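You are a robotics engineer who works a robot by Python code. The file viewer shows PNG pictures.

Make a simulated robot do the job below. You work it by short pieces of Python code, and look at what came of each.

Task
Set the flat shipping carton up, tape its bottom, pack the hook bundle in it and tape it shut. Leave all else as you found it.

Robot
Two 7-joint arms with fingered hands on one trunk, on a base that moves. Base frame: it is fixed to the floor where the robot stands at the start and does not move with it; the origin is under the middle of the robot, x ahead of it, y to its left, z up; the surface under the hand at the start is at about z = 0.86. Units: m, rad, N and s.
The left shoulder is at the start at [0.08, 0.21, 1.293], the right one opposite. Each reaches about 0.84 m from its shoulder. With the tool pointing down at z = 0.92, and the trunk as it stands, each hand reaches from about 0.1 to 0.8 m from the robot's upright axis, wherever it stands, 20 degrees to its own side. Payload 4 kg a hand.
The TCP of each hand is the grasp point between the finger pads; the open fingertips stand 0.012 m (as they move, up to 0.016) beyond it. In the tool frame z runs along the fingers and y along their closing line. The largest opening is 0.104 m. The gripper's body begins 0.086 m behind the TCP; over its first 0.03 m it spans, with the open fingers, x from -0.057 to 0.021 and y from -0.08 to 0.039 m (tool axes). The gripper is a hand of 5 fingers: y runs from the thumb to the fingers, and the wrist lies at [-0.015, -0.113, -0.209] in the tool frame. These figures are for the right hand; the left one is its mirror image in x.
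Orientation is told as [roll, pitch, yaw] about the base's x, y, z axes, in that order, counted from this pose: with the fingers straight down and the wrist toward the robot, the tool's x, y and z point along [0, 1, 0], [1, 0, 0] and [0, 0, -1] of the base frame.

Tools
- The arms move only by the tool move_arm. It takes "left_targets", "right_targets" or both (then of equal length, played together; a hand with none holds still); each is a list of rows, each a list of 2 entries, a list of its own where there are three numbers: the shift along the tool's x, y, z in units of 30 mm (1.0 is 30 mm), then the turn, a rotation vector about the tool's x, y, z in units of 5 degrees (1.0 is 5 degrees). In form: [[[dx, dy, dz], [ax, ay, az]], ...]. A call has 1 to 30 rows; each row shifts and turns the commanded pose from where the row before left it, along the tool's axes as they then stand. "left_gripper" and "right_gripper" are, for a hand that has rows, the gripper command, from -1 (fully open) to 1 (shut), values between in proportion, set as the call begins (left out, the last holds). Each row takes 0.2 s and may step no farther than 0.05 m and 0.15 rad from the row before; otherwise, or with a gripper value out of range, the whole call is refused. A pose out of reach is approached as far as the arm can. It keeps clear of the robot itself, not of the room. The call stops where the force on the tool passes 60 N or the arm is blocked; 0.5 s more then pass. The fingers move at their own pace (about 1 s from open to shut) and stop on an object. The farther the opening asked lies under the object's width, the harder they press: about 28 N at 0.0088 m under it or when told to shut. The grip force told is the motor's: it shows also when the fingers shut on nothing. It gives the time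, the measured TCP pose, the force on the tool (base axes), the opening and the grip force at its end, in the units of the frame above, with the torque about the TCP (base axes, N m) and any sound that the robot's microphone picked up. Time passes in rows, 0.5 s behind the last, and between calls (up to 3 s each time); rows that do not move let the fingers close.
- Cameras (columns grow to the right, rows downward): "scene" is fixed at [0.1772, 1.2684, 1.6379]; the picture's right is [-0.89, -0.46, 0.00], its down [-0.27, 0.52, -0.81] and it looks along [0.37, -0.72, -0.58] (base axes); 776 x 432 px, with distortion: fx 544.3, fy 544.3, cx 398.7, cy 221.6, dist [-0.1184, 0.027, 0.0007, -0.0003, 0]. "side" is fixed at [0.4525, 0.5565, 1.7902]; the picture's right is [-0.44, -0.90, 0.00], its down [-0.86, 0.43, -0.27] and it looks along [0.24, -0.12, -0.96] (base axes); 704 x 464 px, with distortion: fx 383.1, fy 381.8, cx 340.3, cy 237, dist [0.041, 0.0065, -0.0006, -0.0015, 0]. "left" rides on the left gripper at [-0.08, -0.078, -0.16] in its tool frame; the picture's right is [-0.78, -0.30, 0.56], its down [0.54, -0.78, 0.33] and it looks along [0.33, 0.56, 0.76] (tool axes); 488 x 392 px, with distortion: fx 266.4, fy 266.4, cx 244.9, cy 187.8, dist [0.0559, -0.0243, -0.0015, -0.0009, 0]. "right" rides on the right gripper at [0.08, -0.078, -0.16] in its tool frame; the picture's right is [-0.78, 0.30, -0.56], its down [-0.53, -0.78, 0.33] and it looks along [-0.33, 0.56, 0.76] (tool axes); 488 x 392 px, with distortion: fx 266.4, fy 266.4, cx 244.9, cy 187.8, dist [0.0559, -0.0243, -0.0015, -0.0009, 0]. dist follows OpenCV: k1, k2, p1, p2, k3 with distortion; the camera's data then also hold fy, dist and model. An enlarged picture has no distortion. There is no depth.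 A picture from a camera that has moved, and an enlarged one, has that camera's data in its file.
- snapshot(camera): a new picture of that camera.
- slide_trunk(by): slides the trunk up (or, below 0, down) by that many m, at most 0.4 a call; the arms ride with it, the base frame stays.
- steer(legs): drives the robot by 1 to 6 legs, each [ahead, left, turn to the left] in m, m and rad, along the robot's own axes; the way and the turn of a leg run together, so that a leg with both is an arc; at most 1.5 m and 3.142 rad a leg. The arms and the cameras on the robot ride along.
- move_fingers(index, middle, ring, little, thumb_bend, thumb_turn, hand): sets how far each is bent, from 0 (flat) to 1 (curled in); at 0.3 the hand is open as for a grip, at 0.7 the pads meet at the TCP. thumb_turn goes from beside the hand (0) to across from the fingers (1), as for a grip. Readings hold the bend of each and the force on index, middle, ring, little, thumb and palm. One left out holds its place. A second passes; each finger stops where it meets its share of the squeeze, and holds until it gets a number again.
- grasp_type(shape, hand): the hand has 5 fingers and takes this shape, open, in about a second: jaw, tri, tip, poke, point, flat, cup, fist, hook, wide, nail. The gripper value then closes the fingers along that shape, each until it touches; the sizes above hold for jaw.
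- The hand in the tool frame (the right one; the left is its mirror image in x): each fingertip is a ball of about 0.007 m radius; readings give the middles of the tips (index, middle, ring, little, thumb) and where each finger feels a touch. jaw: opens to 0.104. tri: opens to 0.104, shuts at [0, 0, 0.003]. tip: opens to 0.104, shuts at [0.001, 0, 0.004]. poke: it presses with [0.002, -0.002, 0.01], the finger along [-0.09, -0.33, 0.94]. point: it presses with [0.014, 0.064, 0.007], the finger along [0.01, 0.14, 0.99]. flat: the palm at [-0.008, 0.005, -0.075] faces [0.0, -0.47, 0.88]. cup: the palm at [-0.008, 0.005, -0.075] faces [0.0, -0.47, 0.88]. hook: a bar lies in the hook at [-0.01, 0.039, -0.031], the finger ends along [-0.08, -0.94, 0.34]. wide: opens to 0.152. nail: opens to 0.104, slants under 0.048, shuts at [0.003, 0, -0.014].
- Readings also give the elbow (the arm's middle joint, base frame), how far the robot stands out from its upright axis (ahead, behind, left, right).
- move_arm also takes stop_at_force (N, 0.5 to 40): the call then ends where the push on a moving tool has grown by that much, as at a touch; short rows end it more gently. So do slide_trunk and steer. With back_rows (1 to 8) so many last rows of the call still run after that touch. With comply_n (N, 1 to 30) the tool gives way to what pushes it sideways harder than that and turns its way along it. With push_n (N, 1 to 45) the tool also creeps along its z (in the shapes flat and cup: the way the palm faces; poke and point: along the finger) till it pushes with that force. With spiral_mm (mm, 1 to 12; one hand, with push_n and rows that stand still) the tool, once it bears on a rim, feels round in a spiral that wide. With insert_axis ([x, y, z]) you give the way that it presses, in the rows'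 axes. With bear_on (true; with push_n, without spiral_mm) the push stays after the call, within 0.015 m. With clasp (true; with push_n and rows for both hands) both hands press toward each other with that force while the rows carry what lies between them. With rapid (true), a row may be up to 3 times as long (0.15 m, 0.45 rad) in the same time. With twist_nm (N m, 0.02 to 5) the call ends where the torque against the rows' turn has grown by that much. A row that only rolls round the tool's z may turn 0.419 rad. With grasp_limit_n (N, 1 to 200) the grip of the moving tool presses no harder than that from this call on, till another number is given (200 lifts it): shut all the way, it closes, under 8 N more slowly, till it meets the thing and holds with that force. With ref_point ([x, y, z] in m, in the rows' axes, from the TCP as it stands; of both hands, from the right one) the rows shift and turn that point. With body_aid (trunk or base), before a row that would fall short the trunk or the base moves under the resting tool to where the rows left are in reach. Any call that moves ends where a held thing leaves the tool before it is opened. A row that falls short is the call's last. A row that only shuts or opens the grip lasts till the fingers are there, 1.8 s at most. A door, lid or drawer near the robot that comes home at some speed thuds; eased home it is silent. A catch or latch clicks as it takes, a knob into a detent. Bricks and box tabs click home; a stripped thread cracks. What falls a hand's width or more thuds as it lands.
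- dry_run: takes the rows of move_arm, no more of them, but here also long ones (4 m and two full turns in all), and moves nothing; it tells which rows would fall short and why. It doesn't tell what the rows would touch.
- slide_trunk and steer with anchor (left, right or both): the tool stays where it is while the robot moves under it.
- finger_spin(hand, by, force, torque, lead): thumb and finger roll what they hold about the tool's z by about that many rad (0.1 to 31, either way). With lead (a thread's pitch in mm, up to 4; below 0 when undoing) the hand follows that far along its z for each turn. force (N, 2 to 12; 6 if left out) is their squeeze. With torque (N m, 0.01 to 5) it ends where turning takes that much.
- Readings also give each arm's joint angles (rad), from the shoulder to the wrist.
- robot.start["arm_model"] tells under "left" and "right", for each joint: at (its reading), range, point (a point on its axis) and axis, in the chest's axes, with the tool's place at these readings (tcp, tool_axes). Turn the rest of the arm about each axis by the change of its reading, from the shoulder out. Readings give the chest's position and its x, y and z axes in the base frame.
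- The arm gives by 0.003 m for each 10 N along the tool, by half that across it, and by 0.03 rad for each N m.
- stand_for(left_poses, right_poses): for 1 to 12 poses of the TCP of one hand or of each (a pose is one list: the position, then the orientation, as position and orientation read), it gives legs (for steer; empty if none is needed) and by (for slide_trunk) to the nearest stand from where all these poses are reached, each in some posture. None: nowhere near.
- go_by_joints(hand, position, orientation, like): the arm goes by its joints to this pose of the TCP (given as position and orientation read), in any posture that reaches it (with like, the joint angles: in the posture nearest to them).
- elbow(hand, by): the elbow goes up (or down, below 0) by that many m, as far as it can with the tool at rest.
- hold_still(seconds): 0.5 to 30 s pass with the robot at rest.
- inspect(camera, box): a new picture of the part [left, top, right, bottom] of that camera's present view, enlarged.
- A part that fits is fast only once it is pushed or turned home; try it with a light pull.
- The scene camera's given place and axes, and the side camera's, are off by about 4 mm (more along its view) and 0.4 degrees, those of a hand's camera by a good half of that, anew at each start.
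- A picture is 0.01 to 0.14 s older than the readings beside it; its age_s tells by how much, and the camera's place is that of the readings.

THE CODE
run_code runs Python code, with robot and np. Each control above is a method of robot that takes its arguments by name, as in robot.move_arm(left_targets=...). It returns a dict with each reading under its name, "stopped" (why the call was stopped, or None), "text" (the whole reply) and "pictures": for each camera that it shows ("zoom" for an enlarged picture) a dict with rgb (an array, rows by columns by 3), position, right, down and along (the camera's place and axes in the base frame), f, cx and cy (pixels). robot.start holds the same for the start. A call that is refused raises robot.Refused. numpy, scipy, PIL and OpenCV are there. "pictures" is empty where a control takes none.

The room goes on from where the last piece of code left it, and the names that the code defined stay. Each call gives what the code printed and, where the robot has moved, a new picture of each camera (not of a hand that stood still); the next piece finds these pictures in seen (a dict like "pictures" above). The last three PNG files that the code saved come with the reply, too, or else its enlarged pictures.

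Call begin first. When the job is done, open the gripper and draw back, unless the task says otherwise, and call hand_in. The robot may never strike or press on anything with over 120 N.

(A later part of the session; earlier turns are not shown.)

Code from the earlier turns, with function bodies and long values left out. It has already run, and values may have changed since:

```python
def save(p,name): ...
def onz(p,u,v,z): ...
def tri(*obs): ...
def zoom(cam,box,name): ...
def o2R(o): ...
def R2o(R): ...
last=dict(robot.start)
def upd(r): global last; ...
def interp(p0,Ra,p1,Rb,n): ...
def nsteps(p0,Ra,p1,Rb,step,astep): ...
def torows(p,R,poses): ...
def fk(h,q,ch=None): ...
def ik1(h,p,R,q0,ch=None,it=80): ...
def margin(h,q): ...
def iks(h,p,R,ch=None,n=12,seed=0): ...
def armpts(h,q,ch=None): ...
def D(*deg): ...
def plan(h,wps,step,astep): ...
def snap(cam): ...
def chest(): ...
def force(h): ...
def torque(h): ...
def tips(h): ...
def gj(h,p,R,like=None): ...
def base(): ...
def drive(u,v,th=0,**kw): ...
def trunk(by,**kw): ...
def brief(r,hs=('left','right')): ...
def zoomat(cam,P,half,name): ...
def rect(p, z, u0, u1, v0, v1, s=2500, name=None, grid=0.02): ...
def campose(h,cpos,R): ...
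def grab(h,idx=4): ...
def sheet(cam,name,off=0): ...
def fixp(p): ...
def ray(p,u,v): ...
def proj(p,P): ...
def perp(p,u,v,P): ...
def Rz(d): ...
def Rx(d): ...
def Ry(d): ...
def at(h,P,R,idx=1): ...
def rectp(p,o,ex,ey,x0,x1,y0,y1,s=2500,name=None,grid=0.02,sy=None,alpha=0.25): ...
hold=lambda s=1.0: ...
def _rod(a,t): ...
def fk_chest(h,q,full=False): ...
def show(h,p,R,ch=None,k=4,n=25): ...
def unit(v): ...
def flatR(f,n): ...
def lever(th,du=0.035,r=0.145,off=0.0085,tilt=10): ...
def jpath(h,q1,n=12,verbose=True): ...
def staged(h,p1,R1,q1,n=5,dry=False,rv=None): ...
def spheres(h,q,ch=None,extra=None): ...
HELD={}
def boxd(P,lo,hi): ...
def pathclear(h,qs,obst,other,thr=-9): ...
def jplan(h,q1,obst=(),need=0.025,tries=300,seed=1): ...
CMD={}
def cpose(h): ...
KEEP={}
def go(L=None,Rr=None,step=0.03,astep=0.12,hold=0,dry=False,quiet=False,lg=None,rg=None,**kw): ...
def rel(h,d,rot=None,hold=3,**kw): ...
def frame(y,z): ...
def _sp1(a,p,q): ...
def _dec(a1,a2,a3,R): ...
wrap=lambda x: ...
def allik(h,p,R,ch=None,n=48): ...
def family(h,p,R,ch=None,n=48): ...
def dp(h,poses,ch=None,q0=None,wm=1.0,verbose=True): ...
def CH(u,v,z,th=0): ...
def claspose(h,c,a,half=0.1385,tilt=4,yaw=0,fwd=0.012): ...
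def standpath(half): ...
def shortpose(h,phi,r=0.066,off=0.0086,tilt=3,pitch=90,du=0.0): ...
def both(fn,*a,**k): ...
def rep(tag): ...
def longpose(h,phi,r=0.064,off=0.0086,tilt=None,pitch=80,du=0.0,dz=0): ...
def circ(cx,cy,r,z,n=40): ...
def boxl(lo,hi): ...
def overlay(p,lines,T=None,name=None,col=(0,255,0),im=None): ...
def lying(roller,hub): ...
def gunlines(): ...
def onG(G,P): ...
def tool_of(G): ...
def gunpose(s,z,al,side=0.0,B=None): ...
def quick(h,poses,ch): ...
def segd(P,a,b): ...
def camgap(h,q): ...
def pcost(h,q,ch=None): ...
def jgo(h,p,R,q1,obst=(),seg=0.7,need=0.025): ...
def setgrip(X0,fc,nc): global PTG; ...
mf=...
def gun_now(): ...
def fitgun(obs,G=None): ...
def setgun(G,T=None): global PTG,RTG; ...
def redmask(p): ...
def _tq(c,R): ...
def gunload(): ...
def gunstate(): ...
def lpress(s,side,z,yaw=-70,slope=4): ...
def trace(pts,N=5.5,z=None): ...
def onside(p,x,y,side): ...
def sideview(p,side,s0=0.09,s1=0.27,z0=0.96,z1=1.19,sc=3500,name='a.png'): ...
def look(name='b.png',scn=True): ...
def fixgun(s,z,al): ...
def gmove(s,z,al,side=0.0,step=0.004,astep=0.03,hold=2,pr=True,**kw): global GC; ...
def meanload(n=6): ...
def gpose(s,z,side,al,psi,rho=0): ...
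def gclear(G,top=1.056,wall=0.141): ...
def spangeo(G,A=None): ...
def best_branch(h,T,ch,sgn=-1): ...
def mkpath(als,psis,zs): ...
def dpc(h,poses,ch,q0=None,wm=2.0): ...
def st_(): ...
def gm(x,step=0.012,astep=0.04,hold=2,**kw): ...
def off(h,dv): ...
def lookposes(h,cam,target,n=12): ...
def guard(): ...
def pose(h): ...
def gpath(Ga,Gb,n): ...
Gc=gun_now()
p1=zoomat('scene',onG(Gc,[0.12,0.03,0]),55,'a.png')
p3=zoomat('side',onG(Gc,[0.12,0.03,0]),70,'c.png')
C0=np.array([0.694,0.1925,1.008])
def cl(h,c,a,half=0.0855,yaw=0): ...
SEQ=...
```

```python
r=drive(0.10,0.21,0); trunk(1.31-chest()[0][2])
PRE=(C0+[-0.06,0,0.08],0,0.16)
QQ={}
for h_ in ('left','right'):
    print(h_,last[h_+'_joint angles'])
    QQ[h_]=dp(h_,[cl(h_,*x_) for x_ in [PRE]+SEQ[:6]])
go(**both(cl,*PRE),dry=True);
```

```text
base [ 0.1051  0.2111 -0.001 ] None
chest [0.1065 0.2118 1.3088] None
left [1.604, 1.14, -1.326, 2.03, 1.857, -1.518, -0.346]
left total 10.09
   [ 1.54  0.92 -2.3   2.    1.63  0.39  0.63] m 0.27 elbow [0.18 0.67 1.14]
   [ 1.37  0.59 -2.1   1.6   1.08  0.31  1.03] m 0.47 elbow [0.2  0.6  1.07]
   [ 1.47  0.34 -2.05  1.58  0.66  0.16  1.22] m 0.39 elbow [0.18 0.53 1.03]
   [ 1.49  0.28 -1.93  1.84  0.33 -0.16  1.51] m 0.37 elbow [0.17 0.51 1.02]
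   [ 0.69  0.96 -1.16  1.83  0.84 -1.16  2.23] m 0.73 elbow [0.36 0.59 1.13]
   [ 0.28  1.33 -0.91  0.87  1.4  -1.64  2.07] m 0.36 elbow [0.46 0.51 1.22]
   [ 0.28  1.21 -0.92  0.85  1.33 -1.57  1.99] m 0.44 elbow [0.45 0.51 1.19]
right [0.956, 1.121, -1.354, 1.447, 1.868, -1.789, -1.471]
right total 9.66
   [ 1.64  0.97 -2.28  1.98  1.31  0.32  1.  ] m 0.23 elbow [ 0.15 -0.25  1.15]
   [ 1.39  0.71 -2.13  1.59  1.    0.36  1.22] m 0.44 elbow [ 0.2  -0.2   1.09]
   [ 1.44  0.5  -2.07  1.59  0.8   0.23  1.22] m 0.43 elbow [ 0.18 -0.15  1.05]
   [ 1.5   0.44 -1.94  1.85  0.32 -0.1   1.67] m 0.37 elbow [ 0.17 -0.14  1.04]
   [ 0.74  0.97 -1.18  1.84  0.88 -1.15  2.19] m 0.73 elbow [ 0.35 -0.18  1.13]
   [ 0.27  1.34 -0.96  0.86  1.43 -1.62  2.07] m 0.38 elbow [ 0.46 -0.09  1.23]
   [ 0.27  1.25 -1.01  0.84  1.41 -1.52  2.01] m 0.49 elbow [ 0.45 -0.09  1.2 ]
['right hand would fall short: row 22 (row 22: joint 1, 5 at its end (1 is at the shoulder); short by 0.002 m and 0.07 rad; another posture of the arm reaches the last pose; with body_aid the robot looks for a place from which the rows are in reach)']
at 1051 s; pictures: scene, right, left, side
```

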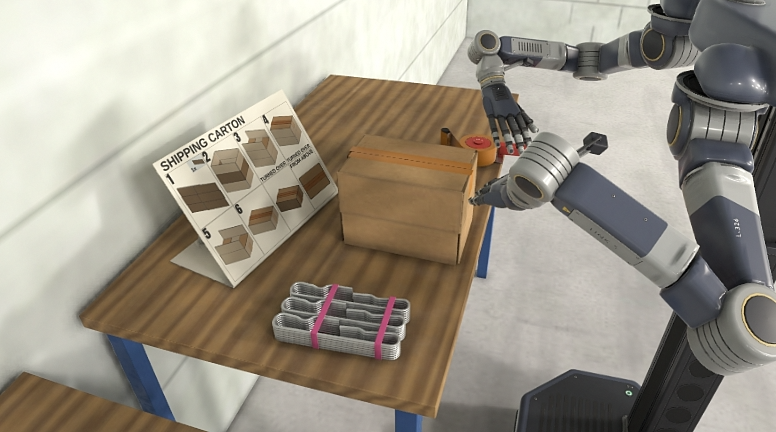

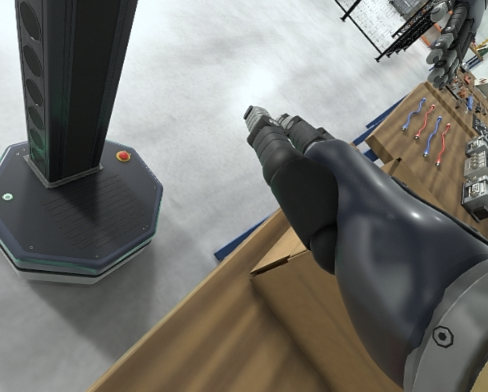

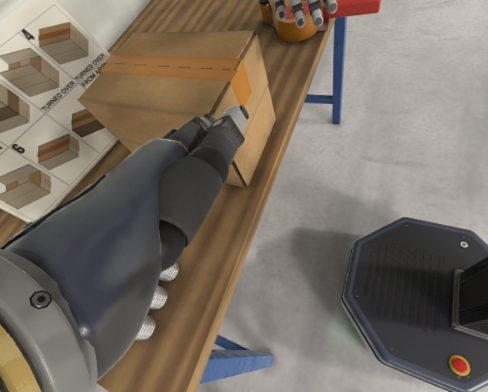

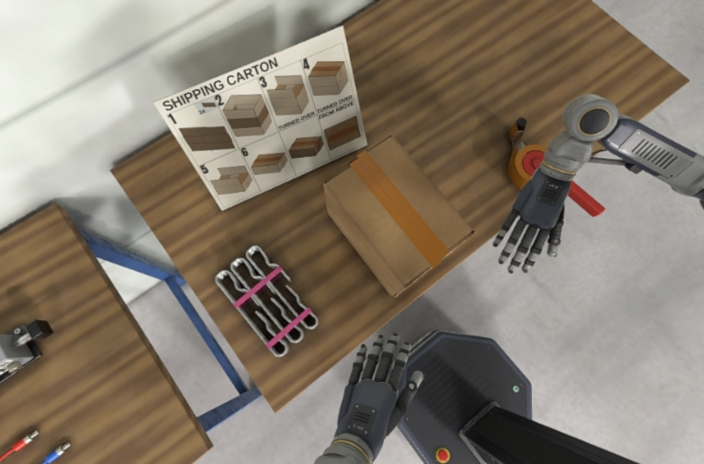

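```python
CART=[((0.55,0.09,0.85),(0.84,0.29,1.08)),((0.39,-0.29,0.85),(0.73,-0.13,0.93))]
HI=(C0+[-0.04,0,0.15],35,0.18)
for h_ in ('right','left'):
    T_=cl(h_,*HI); fam=[q for q in family(h_,*T_) if q[5]<0 and q[6]>0.8]
    print(h_,fam[0].round(2))
    ok=jgo(h_,*T_,fam[0],CART)
    if not ok: break
```

```text
right [ 0.83  0.61 -0.63  2.11  0.93 -1.51  1.69]
jgo halted None 0.8983507165142772 [ 0.83  0.61 -0.63  2.11  0.93 -1.51  1.69] [1.351, 1.51, -1.522, 2.103, 1.318, -0.618, 2.157]
at 1059 s; pictures: scene, right, side
```

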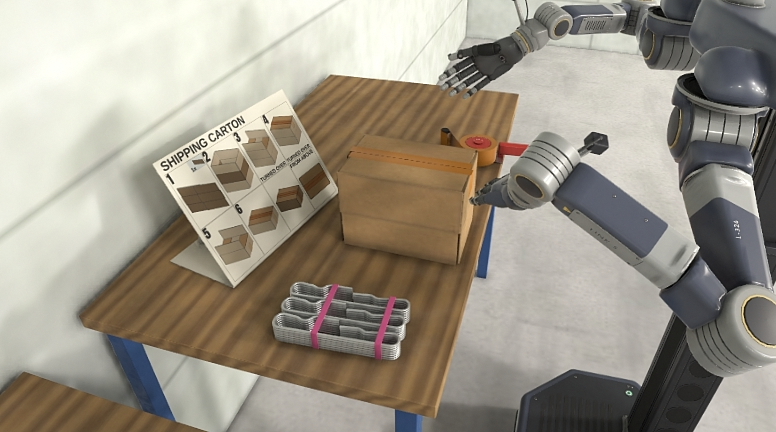

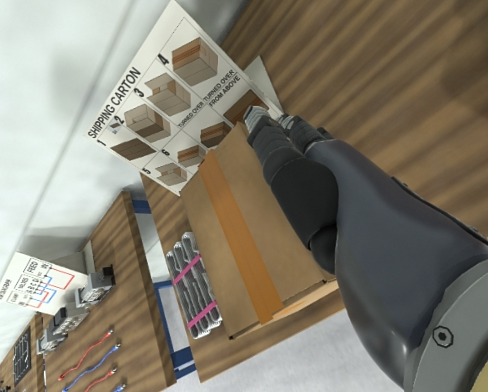

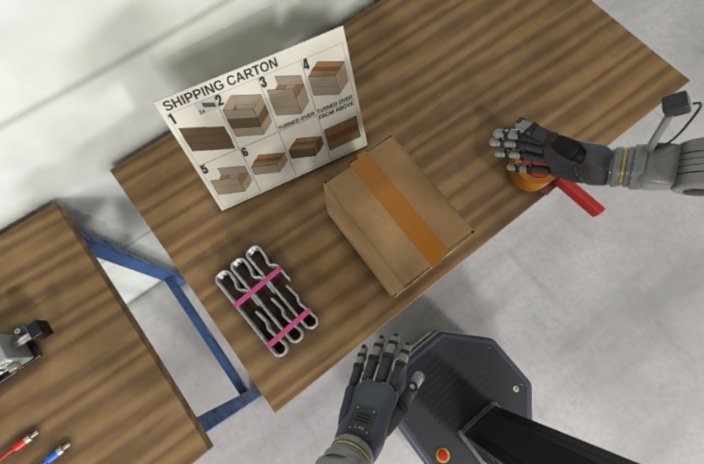

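```python
T_=cl('left',*HI); qr=np.array(last['right_joint angles'])
fam=sorted(allik('left',*T_),key=lambda q:np.linalg.norm(q-qr)); print(fam[0].round(2))
ok=jgo('left',*T_,fam[0],CART+[((0.58,0.44,0.85),(0.87,0.6,0.92))])
CMD.clear()
def lst(seq,yaw=0): return dict(L=[cl('left',*x_,yaw=yaw) for x_ in seq],Rr=[cl('right',*x_,yaw=yaw) for x_ in seq])
go(**lst([(C0+[-0.01,0,0.04],0,0.15)]+SEQ[:8]),dry=True);
```

```text
[ 1.23  1.51 -1.53  2.13  1.1  -0.66  2.41]
L p [0.5965 0.3156 1.2118] o [-74.1  31.6  28.7] F [-0.9 -0.  -0.4] T [-0.03 -0.    0.  ] w 0.0 g 0.0 ff [0.0, 0.0, 0.1, 0.1, 0.1, 0.0]
  q [1.227, 1.415, -1.484, 2.149, 1.077, -0.747, 2.372] elbow [0.27 0.71 1.26]
['every row is in reach']
at 1065 s; pictures: scene, left, side
```

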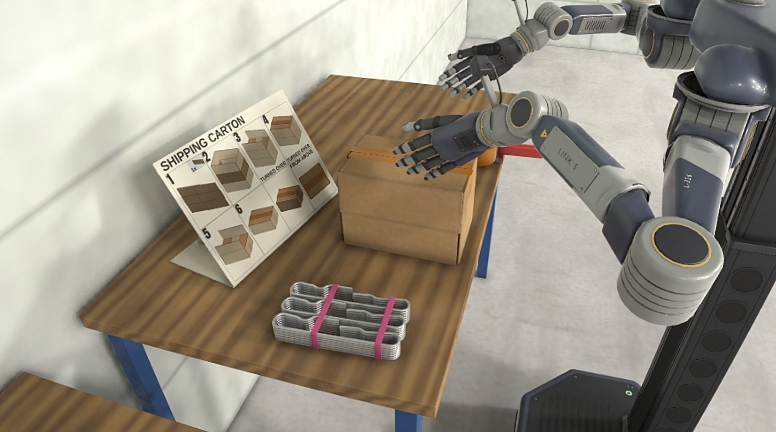

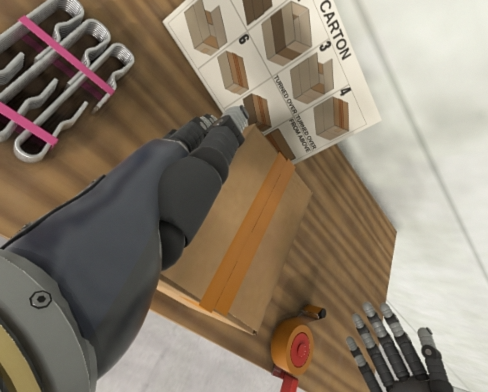

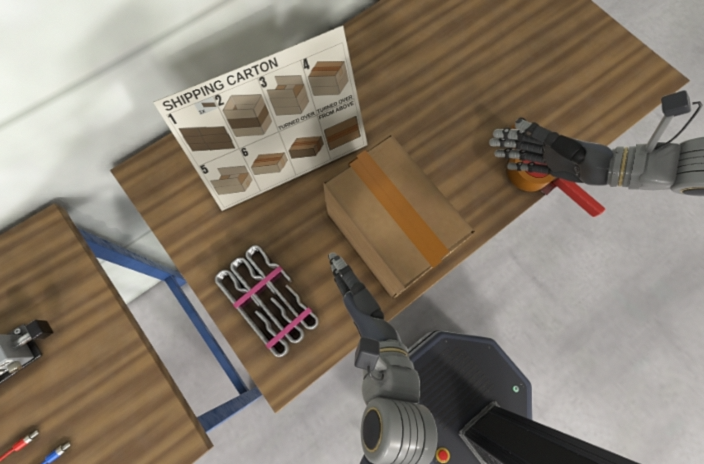

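```python
pb=zoomat('side',np.array([0.694,0.19,1.05]),95,'x.png')
rect(pb,1.052,0.52,0.87,0.06,0.33,2000,'a.png',0.05)
pu=zoomat('side',np.array([0.73,0.52,0.89]),62,'x.png')
rect(pu,0.898,0.58,0.88,0.42,0.62,2600,'b.png',0.05)
zoomat('scene',np.array([0.73,0.52,0.88]),50,'c.png');
```

```text
at 1065 s; pictures: x.png, b.png, c.png
```

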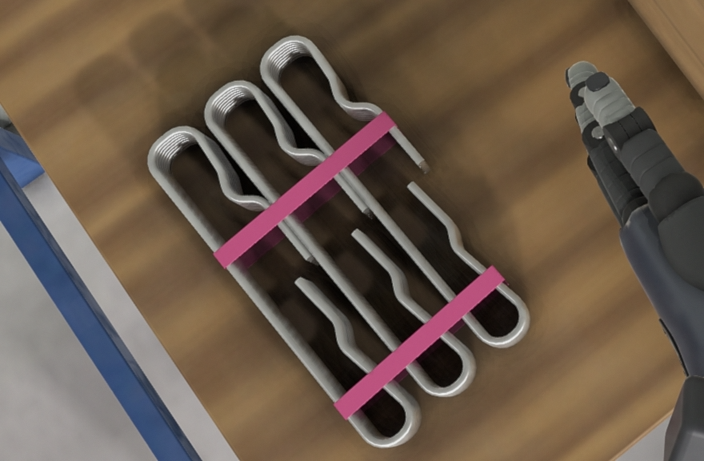

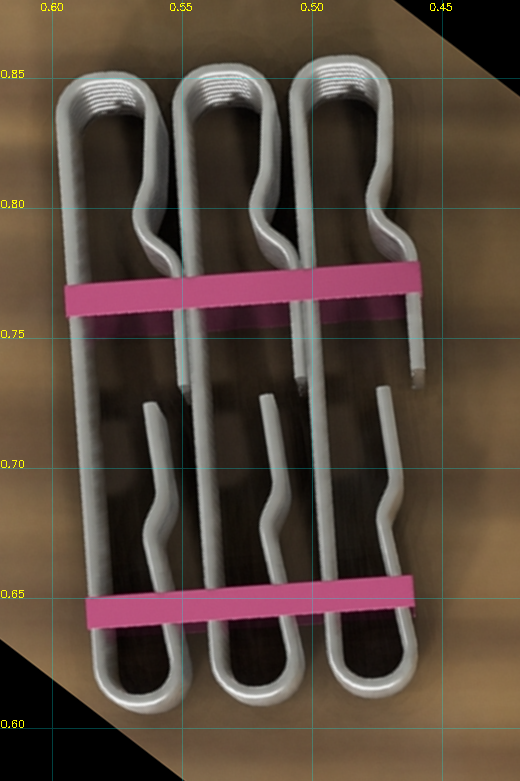

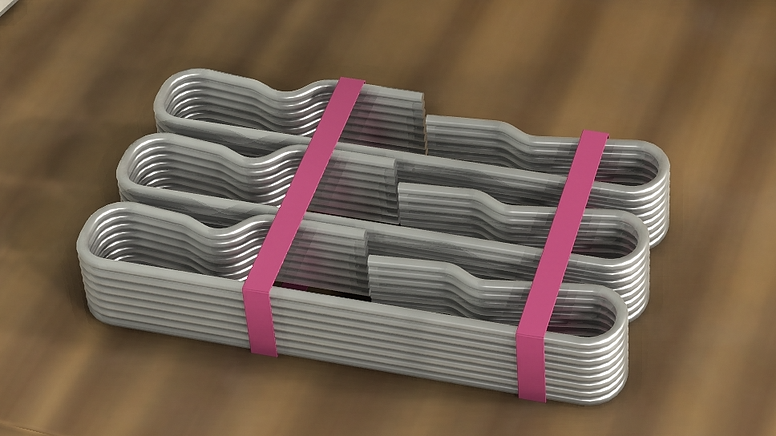

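View a.png

```text
The path a.png is not an absolute path, it should start with `/`. Maybe you meant /a.png?
```

```python
rect(pb,1.052,0.52,0.87,0.06,0.33,2000,'a.png',0.05);
```

```text
at 1065 s; pictures: a.png
```

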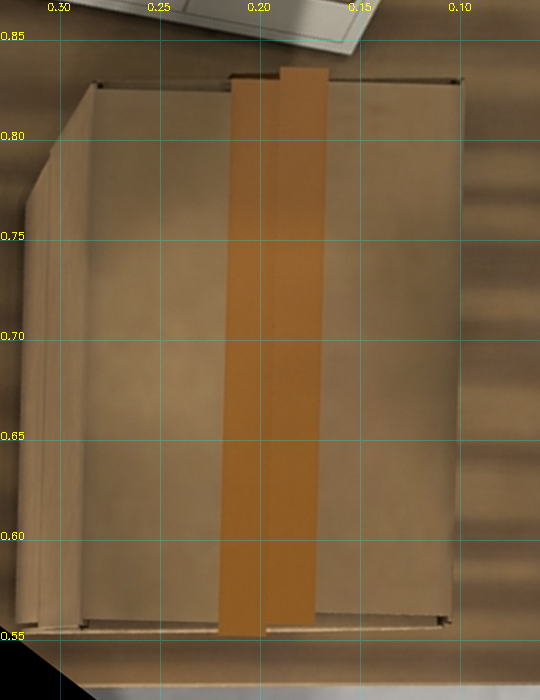

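```python
C0=np.array([0.693,0.194,1.008]); YW=-1.3
KEEP['left']=KEEP['right']=True; CMD.clear()
r=go(**lst([(C0+[-0.01,0,0.04],0,0.15),(C0,0,0.105)],YW),step=0.02,astep=0.07,hold=2)
def squeeze(c,a,yaw,start=0.097,N=6.5,lo=0.078):
    half=start
    while half>lo:
        r=go(**lst([(c,a,half)],yaw),step=0.002,hold=3,quiet=True)
        fl,fr=force('left'),force('right'); print(round(half,4),fl.round(1),fr.round(1),last['left_finger forces'],last['right_finger forces'])
        if (fl[1]-fr[1])/2>N or r['stopped']: break
        half-=0.002
    return half
HALF=squeeze(C0,0,YW)
```

```text
L p [0.6155 0.2458 1.0198] o [-89.9  -0.1  22.5] F [-0.2  0.5  0.2] T [-0.04 -0.01 -0.01] w 0.0 g 0.0 ff [0.0, 0.0, 0.1, 0.0, 0.0, 0.0]
R p [0.6157 0.146  1.0217] o [ 90.2   0.  -25.8] F [-0.2 -1.6  0.5] T [ 0.02 -0.02  0.02] w 0.0959 g 0.1 ff [0.1, 0.0, 0.0, 0.0, 0.1, 0.0]
stops so far 7
0.097 [0.6 0.6 0.1] [-0.2  0.2  0.8] [0.1, 0.0, 0.0, 0.0, 0.0, 0.1] [0.0, 0.0, 0.1, 0.0, 0.0, 0.0]
0.095 [-0.9  0.3 -1. ] [-1.3  0.7  0.1] [0.1, 0.0, 0.1, 0.0, 0.0, 0.0] [0.0, 0.0, 0.0, 0.0, 0.0, 0.1]
0.093 [ 0.5  0.8 -0.2] [-0.7 -0.1  0.4] [0.1, 0.7, 0.0, 0.1, 0.0, 0.0] [0.1, 0.9, 0.2, 0.1, 0.0, 0.1]
0.091 [0.9 2.3 0.2] [-0.  -2.7 -0.9] [0.5, 1.3, 0.8, 0.0, 0.0, 0.1] [0.7, 0.8, 0.6, 0.1, 0.1, 0.0]
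0.089 [ 0.1  4.7 -0.1] [ 0.3 -4.6  0.9] [1.2, 1.8, 0.9, 0.1, 0.0, 0.0] [1.8, 1.3, 1.4, 0.0, 0.0, 0.0]
  !! off right 0.0062 0.026
0.087 [ 0.9  6.8 -0.4] [-0.  -8.3  1.3] [2.2, 2.9, 1.3, 0.1, 0.1, 0.0] [2.3, 3.2, 1.4, 0.0, 0.1, 0.0]
at 1076 s; pictures: scene, right, left, side
```

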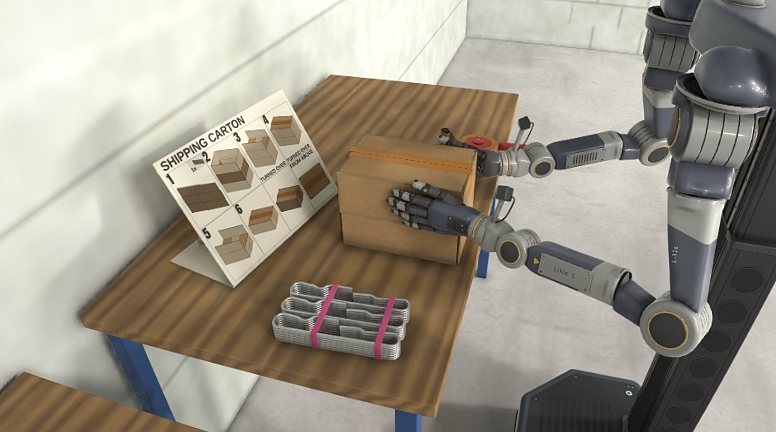

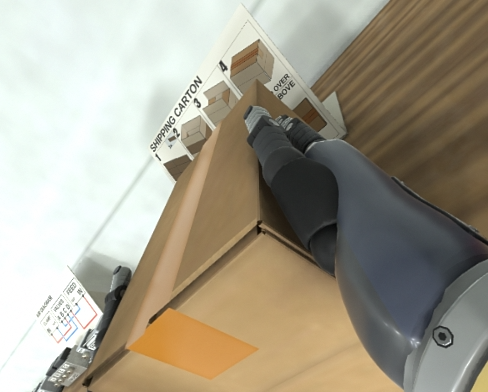

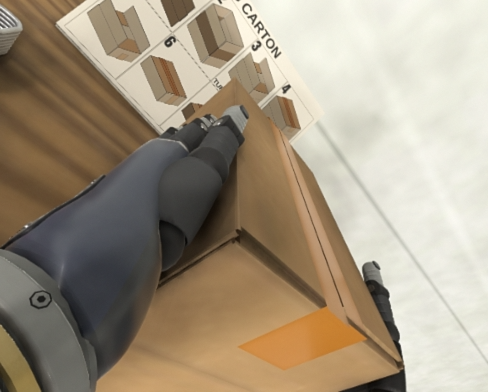

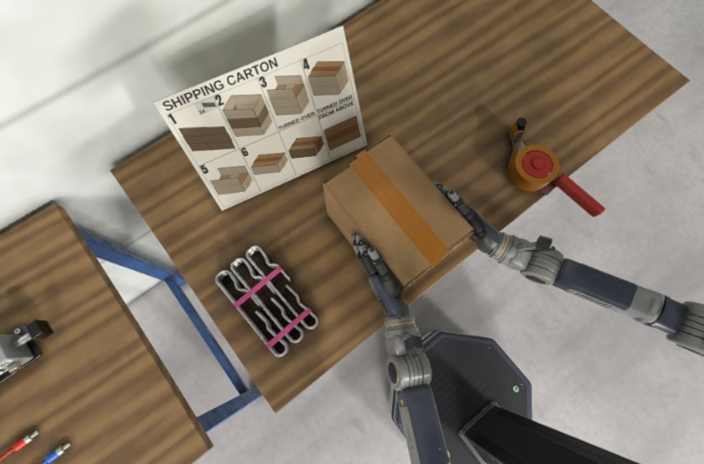

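```python
def carry(seq,step=0.012,astep=0.045,hold=2,**kw):
    r=go(L=[cl('left',c,a,HALF,y) for c,a,y in seq],Rr=[cl('right',c,a,HALF,y) for c,a,y in seq],step=step,astep=astep,hold=hold,quiet=True,**kw)
    print(np.round(seq[-1][0],3),seq[-1][1],force('left').round(1),force('right').round(1),last['left_finger forces'][:4],last['right_finger forces'][:4],r['stopped'] or '',r.get('heard') or '')
    return r
carry([(C0+[0,0,0.02],0,YW)],step=0.005)
C1=np.array([0.70,0.205,1.092])
r=carry([(C1,0,0)])
if not r['stopped'] and force('left')[1]>3:
    r=carry([(C1,a_,0) for a_ in (10,20,30,40,45)])
print(last['left_joint angles'],last['right_joint angles'])
```

```text
!! off left 0.0062 0.016
[0.693 0.194 1.028] 0 [ 0.5  6.4 -0.5] [-0.6 -5.6 -0.5] [2.2, 3.5, 1.0, 0.0] [3.2, 0.8, 2.3, 0.0]  
[0.7   0.205 1.092] 0 [-0.2  7.   0.1] [ 0.4 -6.9 -1.1] [2.2, 3.7, 1.1, 0.0] [2.2, 3.0, 1.8, 0.0]  
[0.7   0.205 1.092] 45 [ 0.9  5.6 -0.5] [ 0.5 -6.2 -1.2] [1.9, 3.3, 1.1, 0.1] [1.5, 2.9, 1.9, 0.0]  
[0.745, 1.035, -1.232, 1.864, 0.866, -1.134, 2.283] [0.747, 0.972, -1.162, 1.869, 0.857, -1.185, 2.21]
at 1084 s; pictures: scene, right, left, side
```

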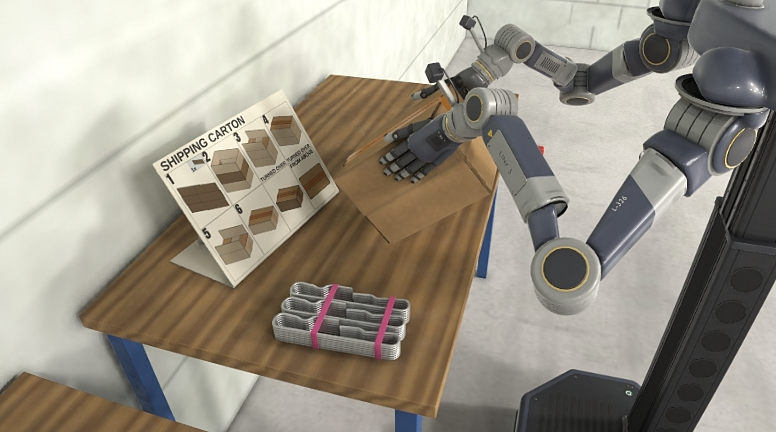

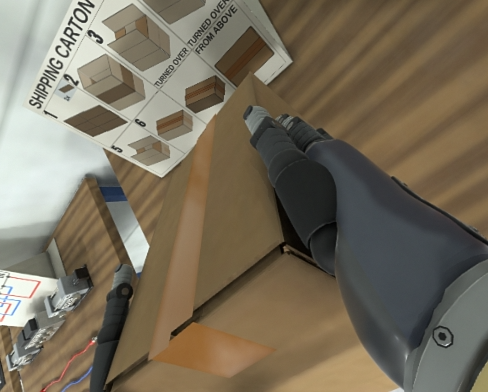

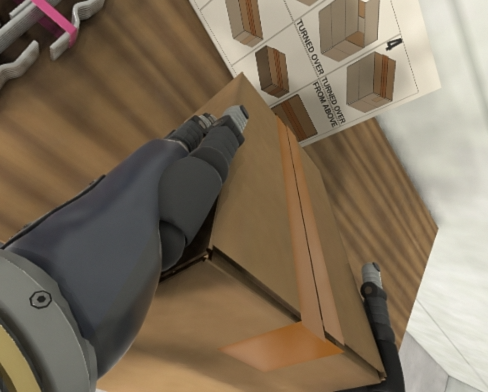

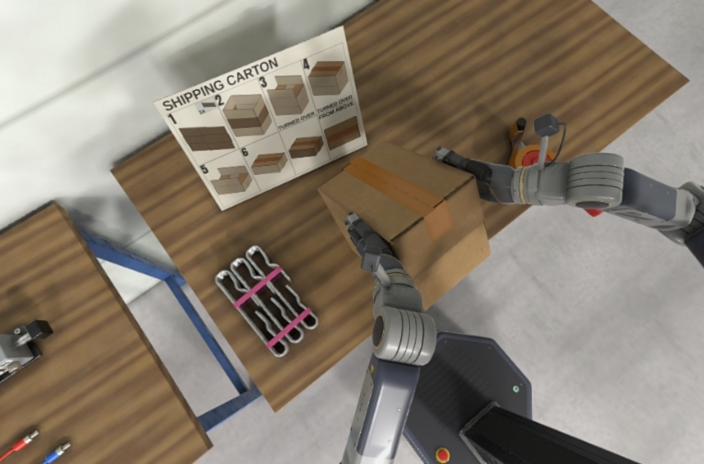

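```python
C2=np.array([0.715,0.215,0.997])
r=carry([(C1+(C2+[0,0,0.04]-C1)*t_,45+45*t_,0) for t_ in (0.2,0.4,0.6,0.8,1.0)])
if not r['stopped']:
    for dz_ in (0.012,0.007,0.003,0.0,-0.003,-0.006):
        r=carry([(C2+[0,0,dz_],90,0)],step=0.006 if dz_>0.01 else 0.002,hold=3)
        mz=last['left_mean force'][2]+last['right_mean force'][2]; print('  mean z',mz)
        if mz>0.3: break
zoomat('scene',C2,90,'a.png');
```

```text
[0.715 0.215 1.037] 90.0 [-0.2  5.7 -1.2] [-0.5 -6.2 -0.6] [1.1, 3.1, 1.1, 0.1] [1.7, 2.8, 0.9, 0.0]  
[0.715 0.215 1.009] 90 [-0.9  5.6 -0.5] [ 1.4 -3.7 -0.1] [0.0, 3.9, 1.5, 0.0] [3.7, 0.4, 1.2, 0.0]  
  mean z -0.6599999999999999
[0.715 0.215 1.004] 90 [ 0.5  6.  -0.6] [ 0.5 -5.9  0.1] [0.7, 4.0, 1.1, 0.0] [3.3, 1.7, 0.0, 0.5]  
  mean z 1.1800000000000002
at 1093 s; pictures: scene, right, left, side, a.png
```

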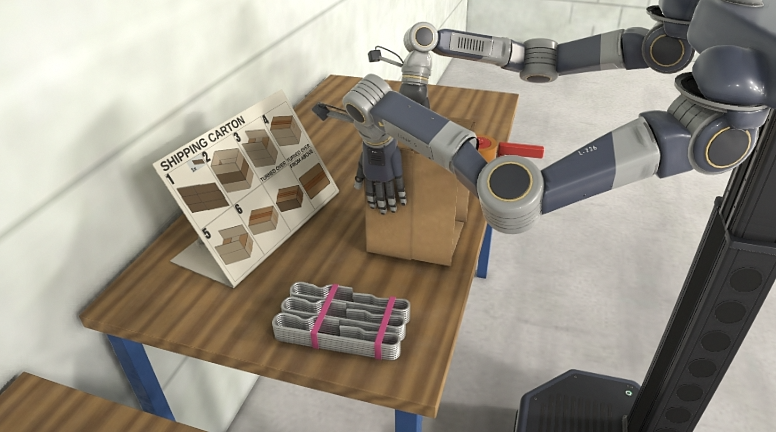

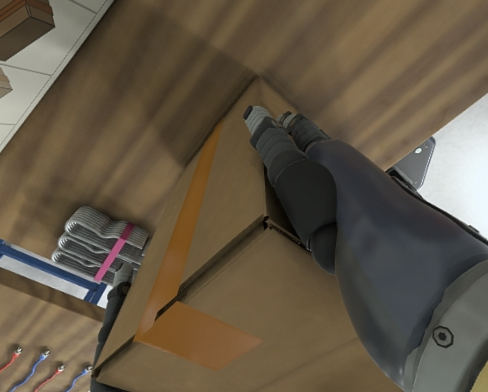

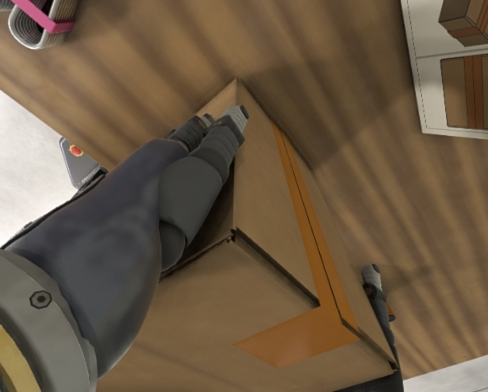

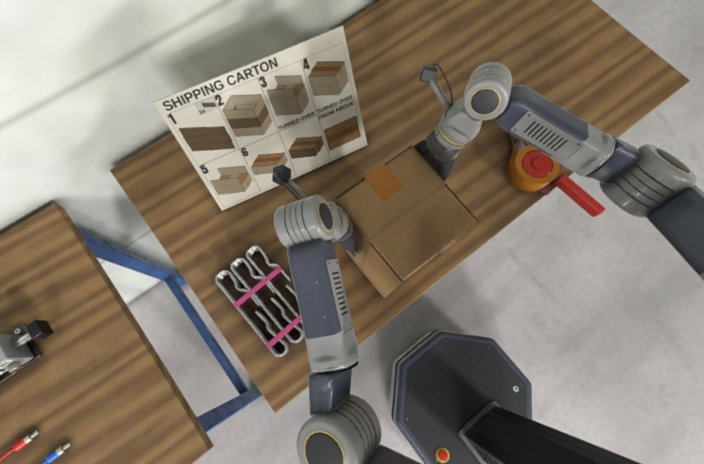

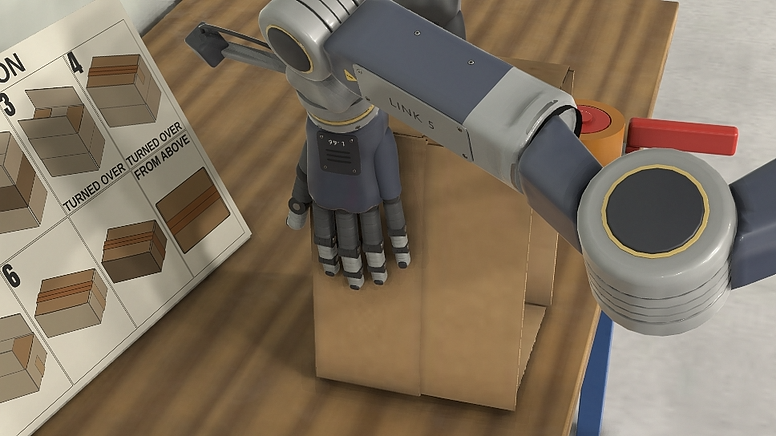

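```python
r=carry([(C2+[0,0,0.004],90,0)],step=0.002,hold=3)
C2=C2+[0,0,0.004]
r=go(**lst([(C2,90,0.097)]),step=0.002,hold=2,quiet=True); print(force('left').round(1),force('right').round(1),r.get('heard'))
r=go(**lst([(C2,90,0.13)]),step=0.008,quiet=True)
r=go(**lst([(C2,a_,0.13) for a_ in (75,60,45,30,15,0)]),step=0.025,astep=0.09,hold=1); print(r.get('heard'),last['left_joint angles'],last['right_joint angles'])
pb=zoomat('side',np.array([0.68,0.21,1.1]),85,'x.png')
rect(pb,1.137,0.52,0.82,0.08,0.35,2000,'a.png',0.05);
```

```text
!! off left 0.0061 0.019
[0.715 0.215 1.001] 90 [ 0.1  6.1 -0.6] [ 0.8 -7.6  2. ] [1.4, 3.5, 1.4, 0.1] [2.1, 2.5, 2.5, 0.1]  
[-0.5  1.3 -0.6] [ 0.3 -1.4 -0.4] None
L p [0.6368 0.2908 1.0123] o [-90.   -0.2  23.9] F [-0.6 -0.7  0.4] T [-0.03  0.02  0.  ] w 0.0001 g 0.1 ff [0.0, 0.0, 0.0, 0.0, 0.1, 0.0]
R p [0.6391 0.1406 1.015 ] o [ 90.1  -0.2 -24.3] F [ 0.3 -0.1 -1.1] T [-0.02 -0.04 -0.01] w 0.0 g 0.0 ff [0.0, 0.0, 0.0, 0.1, 0.0, 0.0]
stops so far 7
None [1.351, 0.616, -2.007, 1.529, 0.771, 0.29, 1.381] [1.335, 0.585, -1.99, 1.532, 0.801, 0.272, 1.325]
at 1102 s; pictures: scene, right, left, side, x.png, a.png
```

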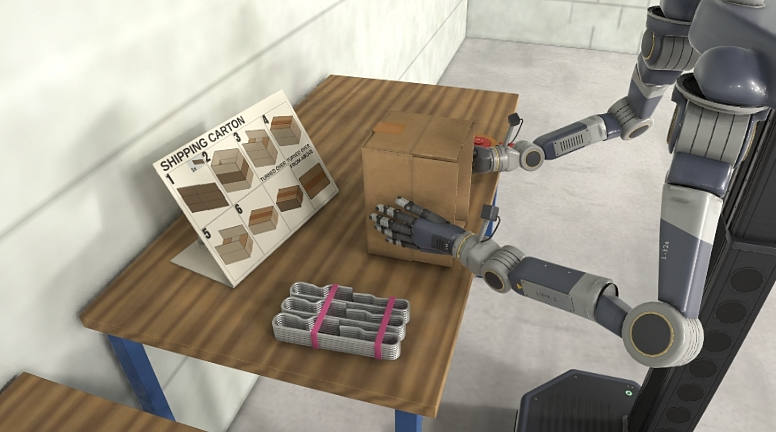

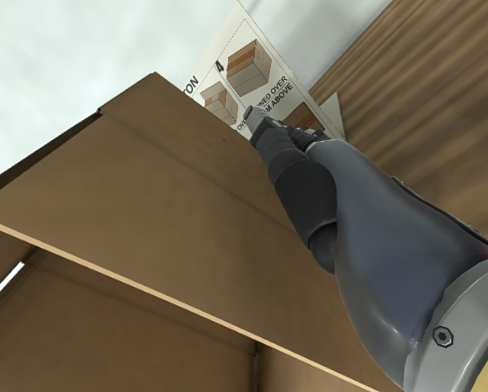

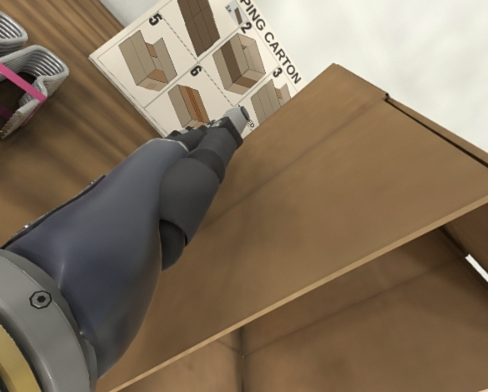

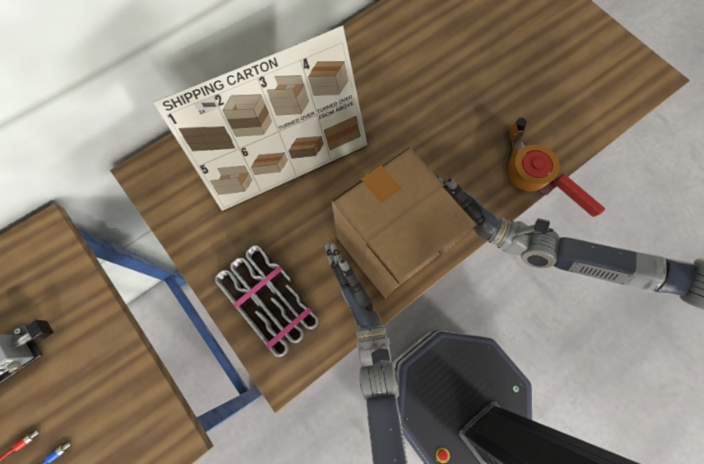

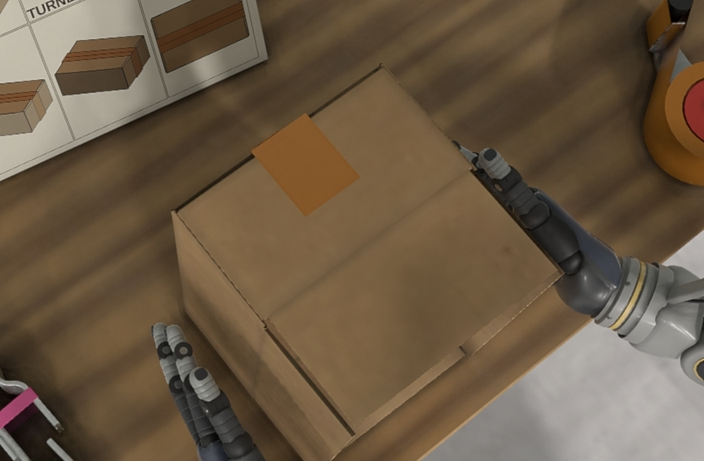

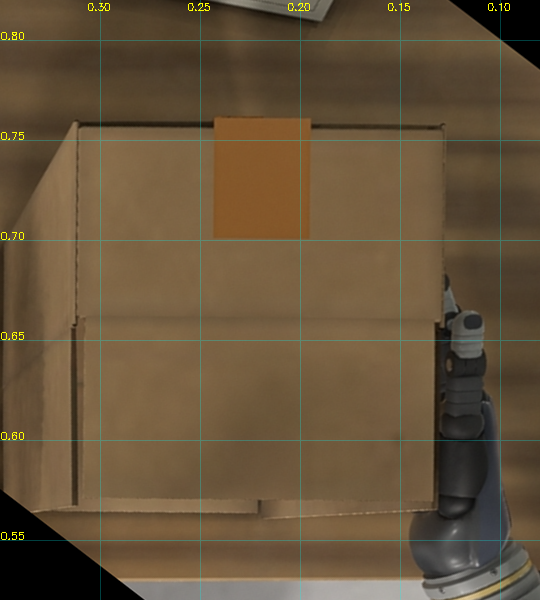

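```python
C3=np.array([0.711,0.2195,0.997])
r=go(**lst([(C3,0,0.105)]),step=0.008,hold=1,quiet=True)
HALF=squeeze(C3,0,0,start=0.095)
r=carry([(C3+[0,0,0.015],0,0)],step=0.005)
C4=np.array([0.70,0.228,1.035])
if not r['stopped'] and force('left')[1]>3:
    r=carry([(C4,0,0)]+[(C4,a_,0) for a_ in (10,20,30,40,50)])
```

```text
0.095 [-0.6  0.   0.2] [-0.1 -1.3 -0.1] [0.1, 0.0, 0.0, 0.0, 0.1, 0.0] [0.4, 0.2, 0.2, 0.0, 0.1, 0.0]
0.093 [0.3 2.3 0.4] [ 0.7 -2.3  0.1] [1.3, 0.7, 0.0, 0.0, 0.0, 0.0] [0.1, 2.2, 0.2, 0.0, 0.0, 0.0]
0.091 [0.9 2.7 0.3] [ 0.6 -2.5  0. ] [0.7, 1.5, 0.1, 0.1, 0.0, 0.1] [0.4, 0.9, 0.2, 0.2, 0.0, 0.0]
0.089 [0.2 4.4 0.2] [ 0.2 -4.  -0.4] [2.1, 1.9, 0.1, 0.0, 0.1, 0.1] [0.2, 2.0, 1.6, 0.4, 0.0, 0.1]
  !! off left 0.0066 0.016
0.087 [ 0.2  6.2 -1.1] [-0.1 -5.6 -1. ] [2.9, 2.5, 0.2, 0.1, 0.2, 0.0] [0.3, 2.7, 2.1, 0.5, 0.0, 0.0]
  !! off left 0.0067 0.021
  !! off right 0.0068 0.031
0.085 [0.3 7.6 0.2] [-0.1 -7.9  0.7] [4.2, 3.4, 0.2, 0.0, 0.5, 0.0] [2.2, 2.8, 2.7, 0.2, 0.1, 0.0]
  !! off left 0.007 0.021
  !! off right 0.0068 0.029
[0.711 0.22  1.012] 0 [-0.5  8.1  0.3] [ 1.4 -7.9 -1. ] [4.2, 2.8, 0.5, 0.0] [0.7, 3.7, 3.3, 0.1]  
  !! off left 0.007 0.029
  !! off right 0.0066 0.029
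[0.7   0.228 1.035] 50 [ 1.2  7.8 -0.5] [-0.3 -9.  -1. ] [4.1, 3.6, 0.1, 0.1] [1.2, 3.7, 2.7, 0.1]
at 1119 s; pictures: scene, right, left, side
```

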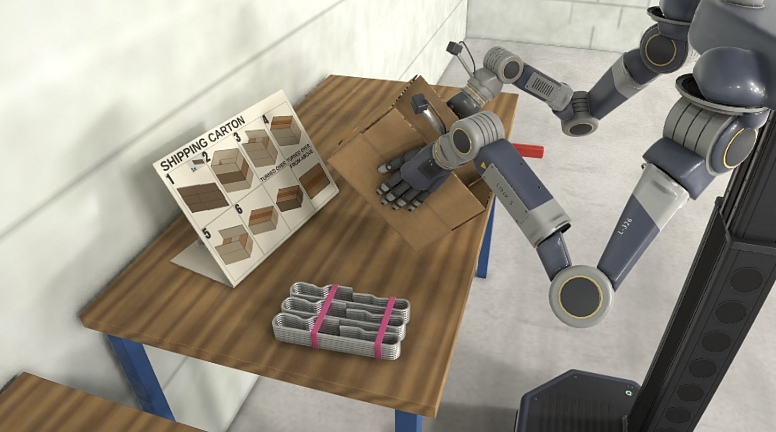

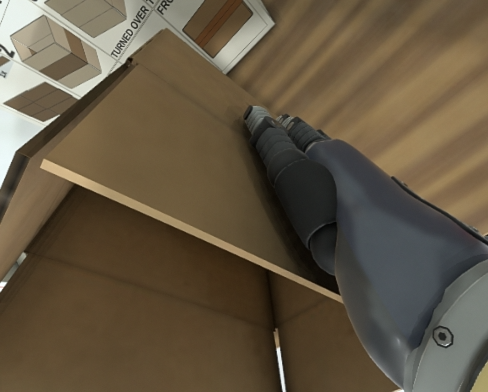

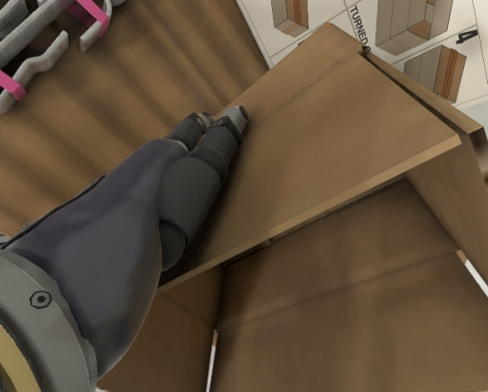

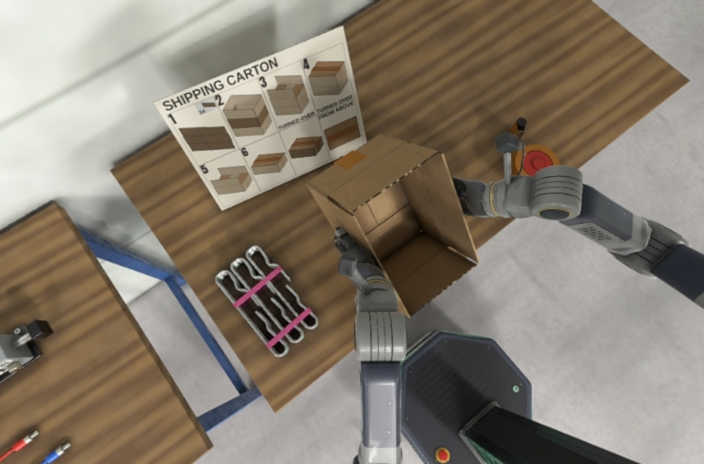

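```python
C5=np.array([0.689,0.235,0.907])
r=carry([(C4+(C5+[0,0,0.06]-C4)*t_,50+40*t_,0) for t_ in (0.25,0.5,0.75,1.0)])
if not r['stopped']:
    for dz_ in (0.018,0.012,0.008,0.005,0.002,-0.001,-0.004):
        r=carry([(C5+[0,0,dz_],90,0)],step=0.007 if dz_>0.015 else 0.002,hold=3)
        mz=last['left_mean force'][2]+last['right_mean force'][2]; print('  mean z',mz)
        if mz>1.0: break
zoomat('scene',C5+[0,0,0.04],80,'a.png');
```

```text
!! off left 0.0074 0.032
[0.689 0.235 0.967] 90.0 [ 1.2  9.  -0.2] [-1.3 -9.4 -1.9] [4.2, 3.7, 0.0, 0.0] [0.9, 6.2, 2.5, 0.0]  
  !! off left 0.0061 0.029
  !! off right 0.0061 0.027
[0.689 0.235 0.925] 90 [ 1.2  8.8 -0.5] [-0.3 -8.5 -1.3] [4.5, 0.5, 2.7, 0.0] [1.4, 2.1, 5.2, 0.1]  
  mean z -0.78
  !! off left 0.0063 0.028
  !! off right 0.0065 0.027
[0.689 0.235 0.919] 90 [ 0.7  9.4 -1. ] [-0.3 -8.4 -0.4] [4.0, 2.1, 1.6, 0.0] [2.6, 2.4, 3.1, 0.0]  
  mean z -0.7
  !! off left 0.0061 0.028
  !! off right 0.0062 0.03
[0.689 0.235 0.915] 90 [-0.2  8.5 -0.8] [-1.2 -8.3  0.3] [4.0, 2.7, 1.3, 0.0] [2.5, 3.2, 2.6, 0.0]  
  mean z -0.63
  !! off left 0.0065 0.029
  !! off right 0.0076 0.029
[0.689 0.235 0.912] 90 [ 0.1  7.6 -0.3] [-0.3 -7.9  0.1] [4.1, 2.9, 0.5, 0.1] [1.8, 3.7, 2.3, 0.0]  
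  mean z -0.47
  !! off left 0.0082 0.04
  !! off right 0.0061 0.034
[0.689 0.235 0.909] 90 [ 0.1 10.7  4.5] [ 0.3 -6.8  2.2] [5.1, 4.8, 0.0, 0.0] [2.0, 3.6, 2.4, 0.0]  
  mean z 6.34
at 1132 s; pictures: scene, right, left, side, a.png
```

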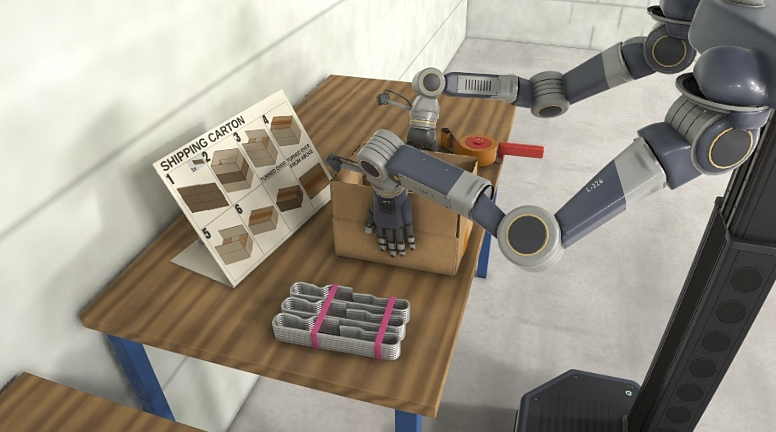

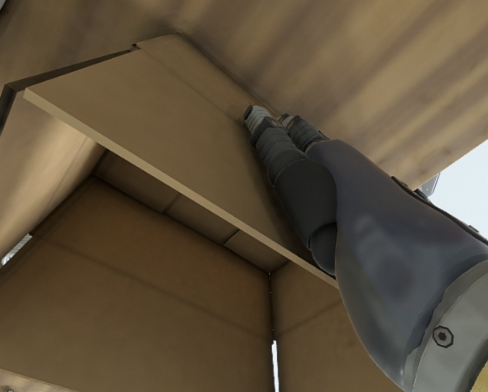

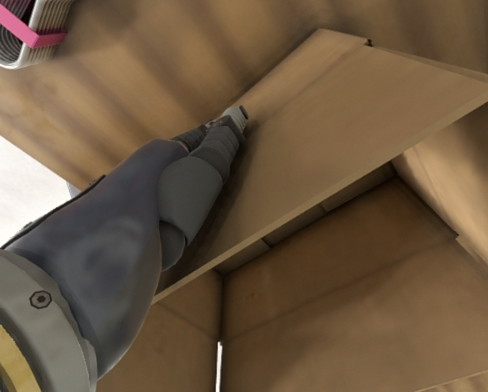

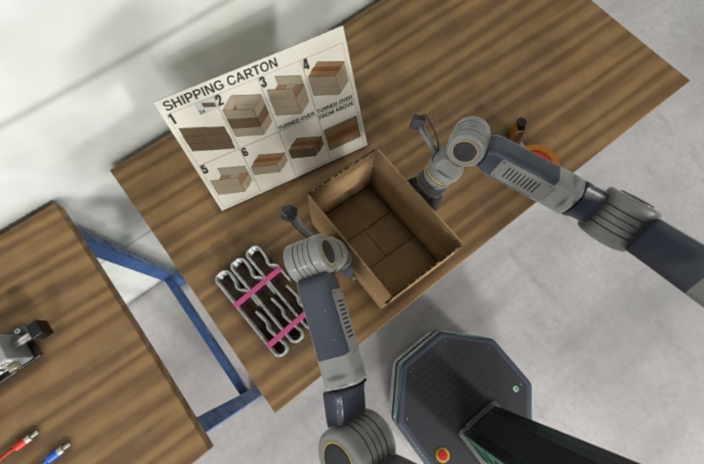

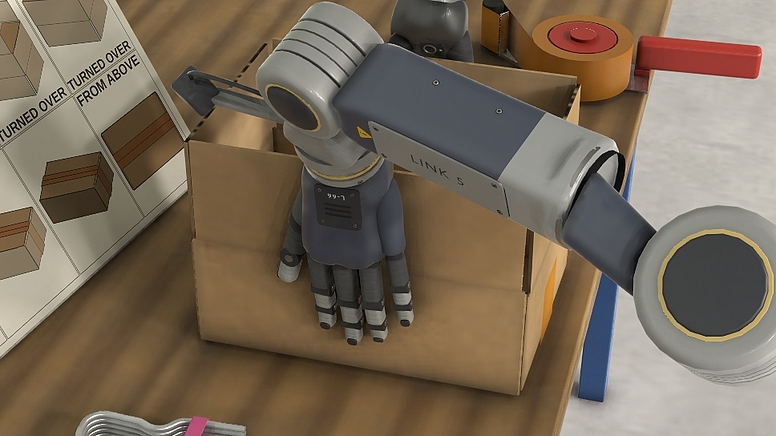

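```python
C5=C5+[0,0,0.004]
r=go(**lst([(C5,90,0.098)]),step=0.002,hold=1,quiet=True)
r=go(**lst([(C5+[0,0,0.01],90,0.135),(C5+[-0.06,0,0.19],70,0.15),(C5+[-0.14,0,0.24],55,0.17)]),step=0.02,astep=0.08,hold=1); print(r.get('heard'),last['left_joint angles'],last['right_joint angles'])
KEEP['left']=KEEP['right']=False
pb=zoomat('side',np.array([0.69,0.235,0.96]),85,'x.png')
rect(pb,0.963,0.52,0.87,0.10,0.37,2000,'a.png',0.05)
zoomat('scene',np.array([0.66,0.235,0.95]),70,'b.png');
```

```text
L p [0.5139 0.3521 1.2203] o [-60.1  48.5  37.4] F [-0.  -0.5  0.7] T [0.01 0.04 0.01] w 0.096 g 0.1 ff [0.0, 0.1, 0.0, 0.0, 0.0, 0.1]
R p [0.5145 0.1219 1.2218] o [ 60.   48.3 -37.8] F [-0.2 -0.6 -0.1] T [-0.03  0.02  0.02] w 0.0 g 0.0 ff [0.1, 0.0, 0.0, 0.0, 0.1, 0.0]
stops so far 7
None [1.054, 0.96, -0.768, 2.224, 1.367, -1.751, 2.203] [0.873, 0.99, -0.808, 2.262, 1.241, -1.738, 2.377]
at 1138 s; pictures: scene, right, left, side, x.png, a.png, b.png
```

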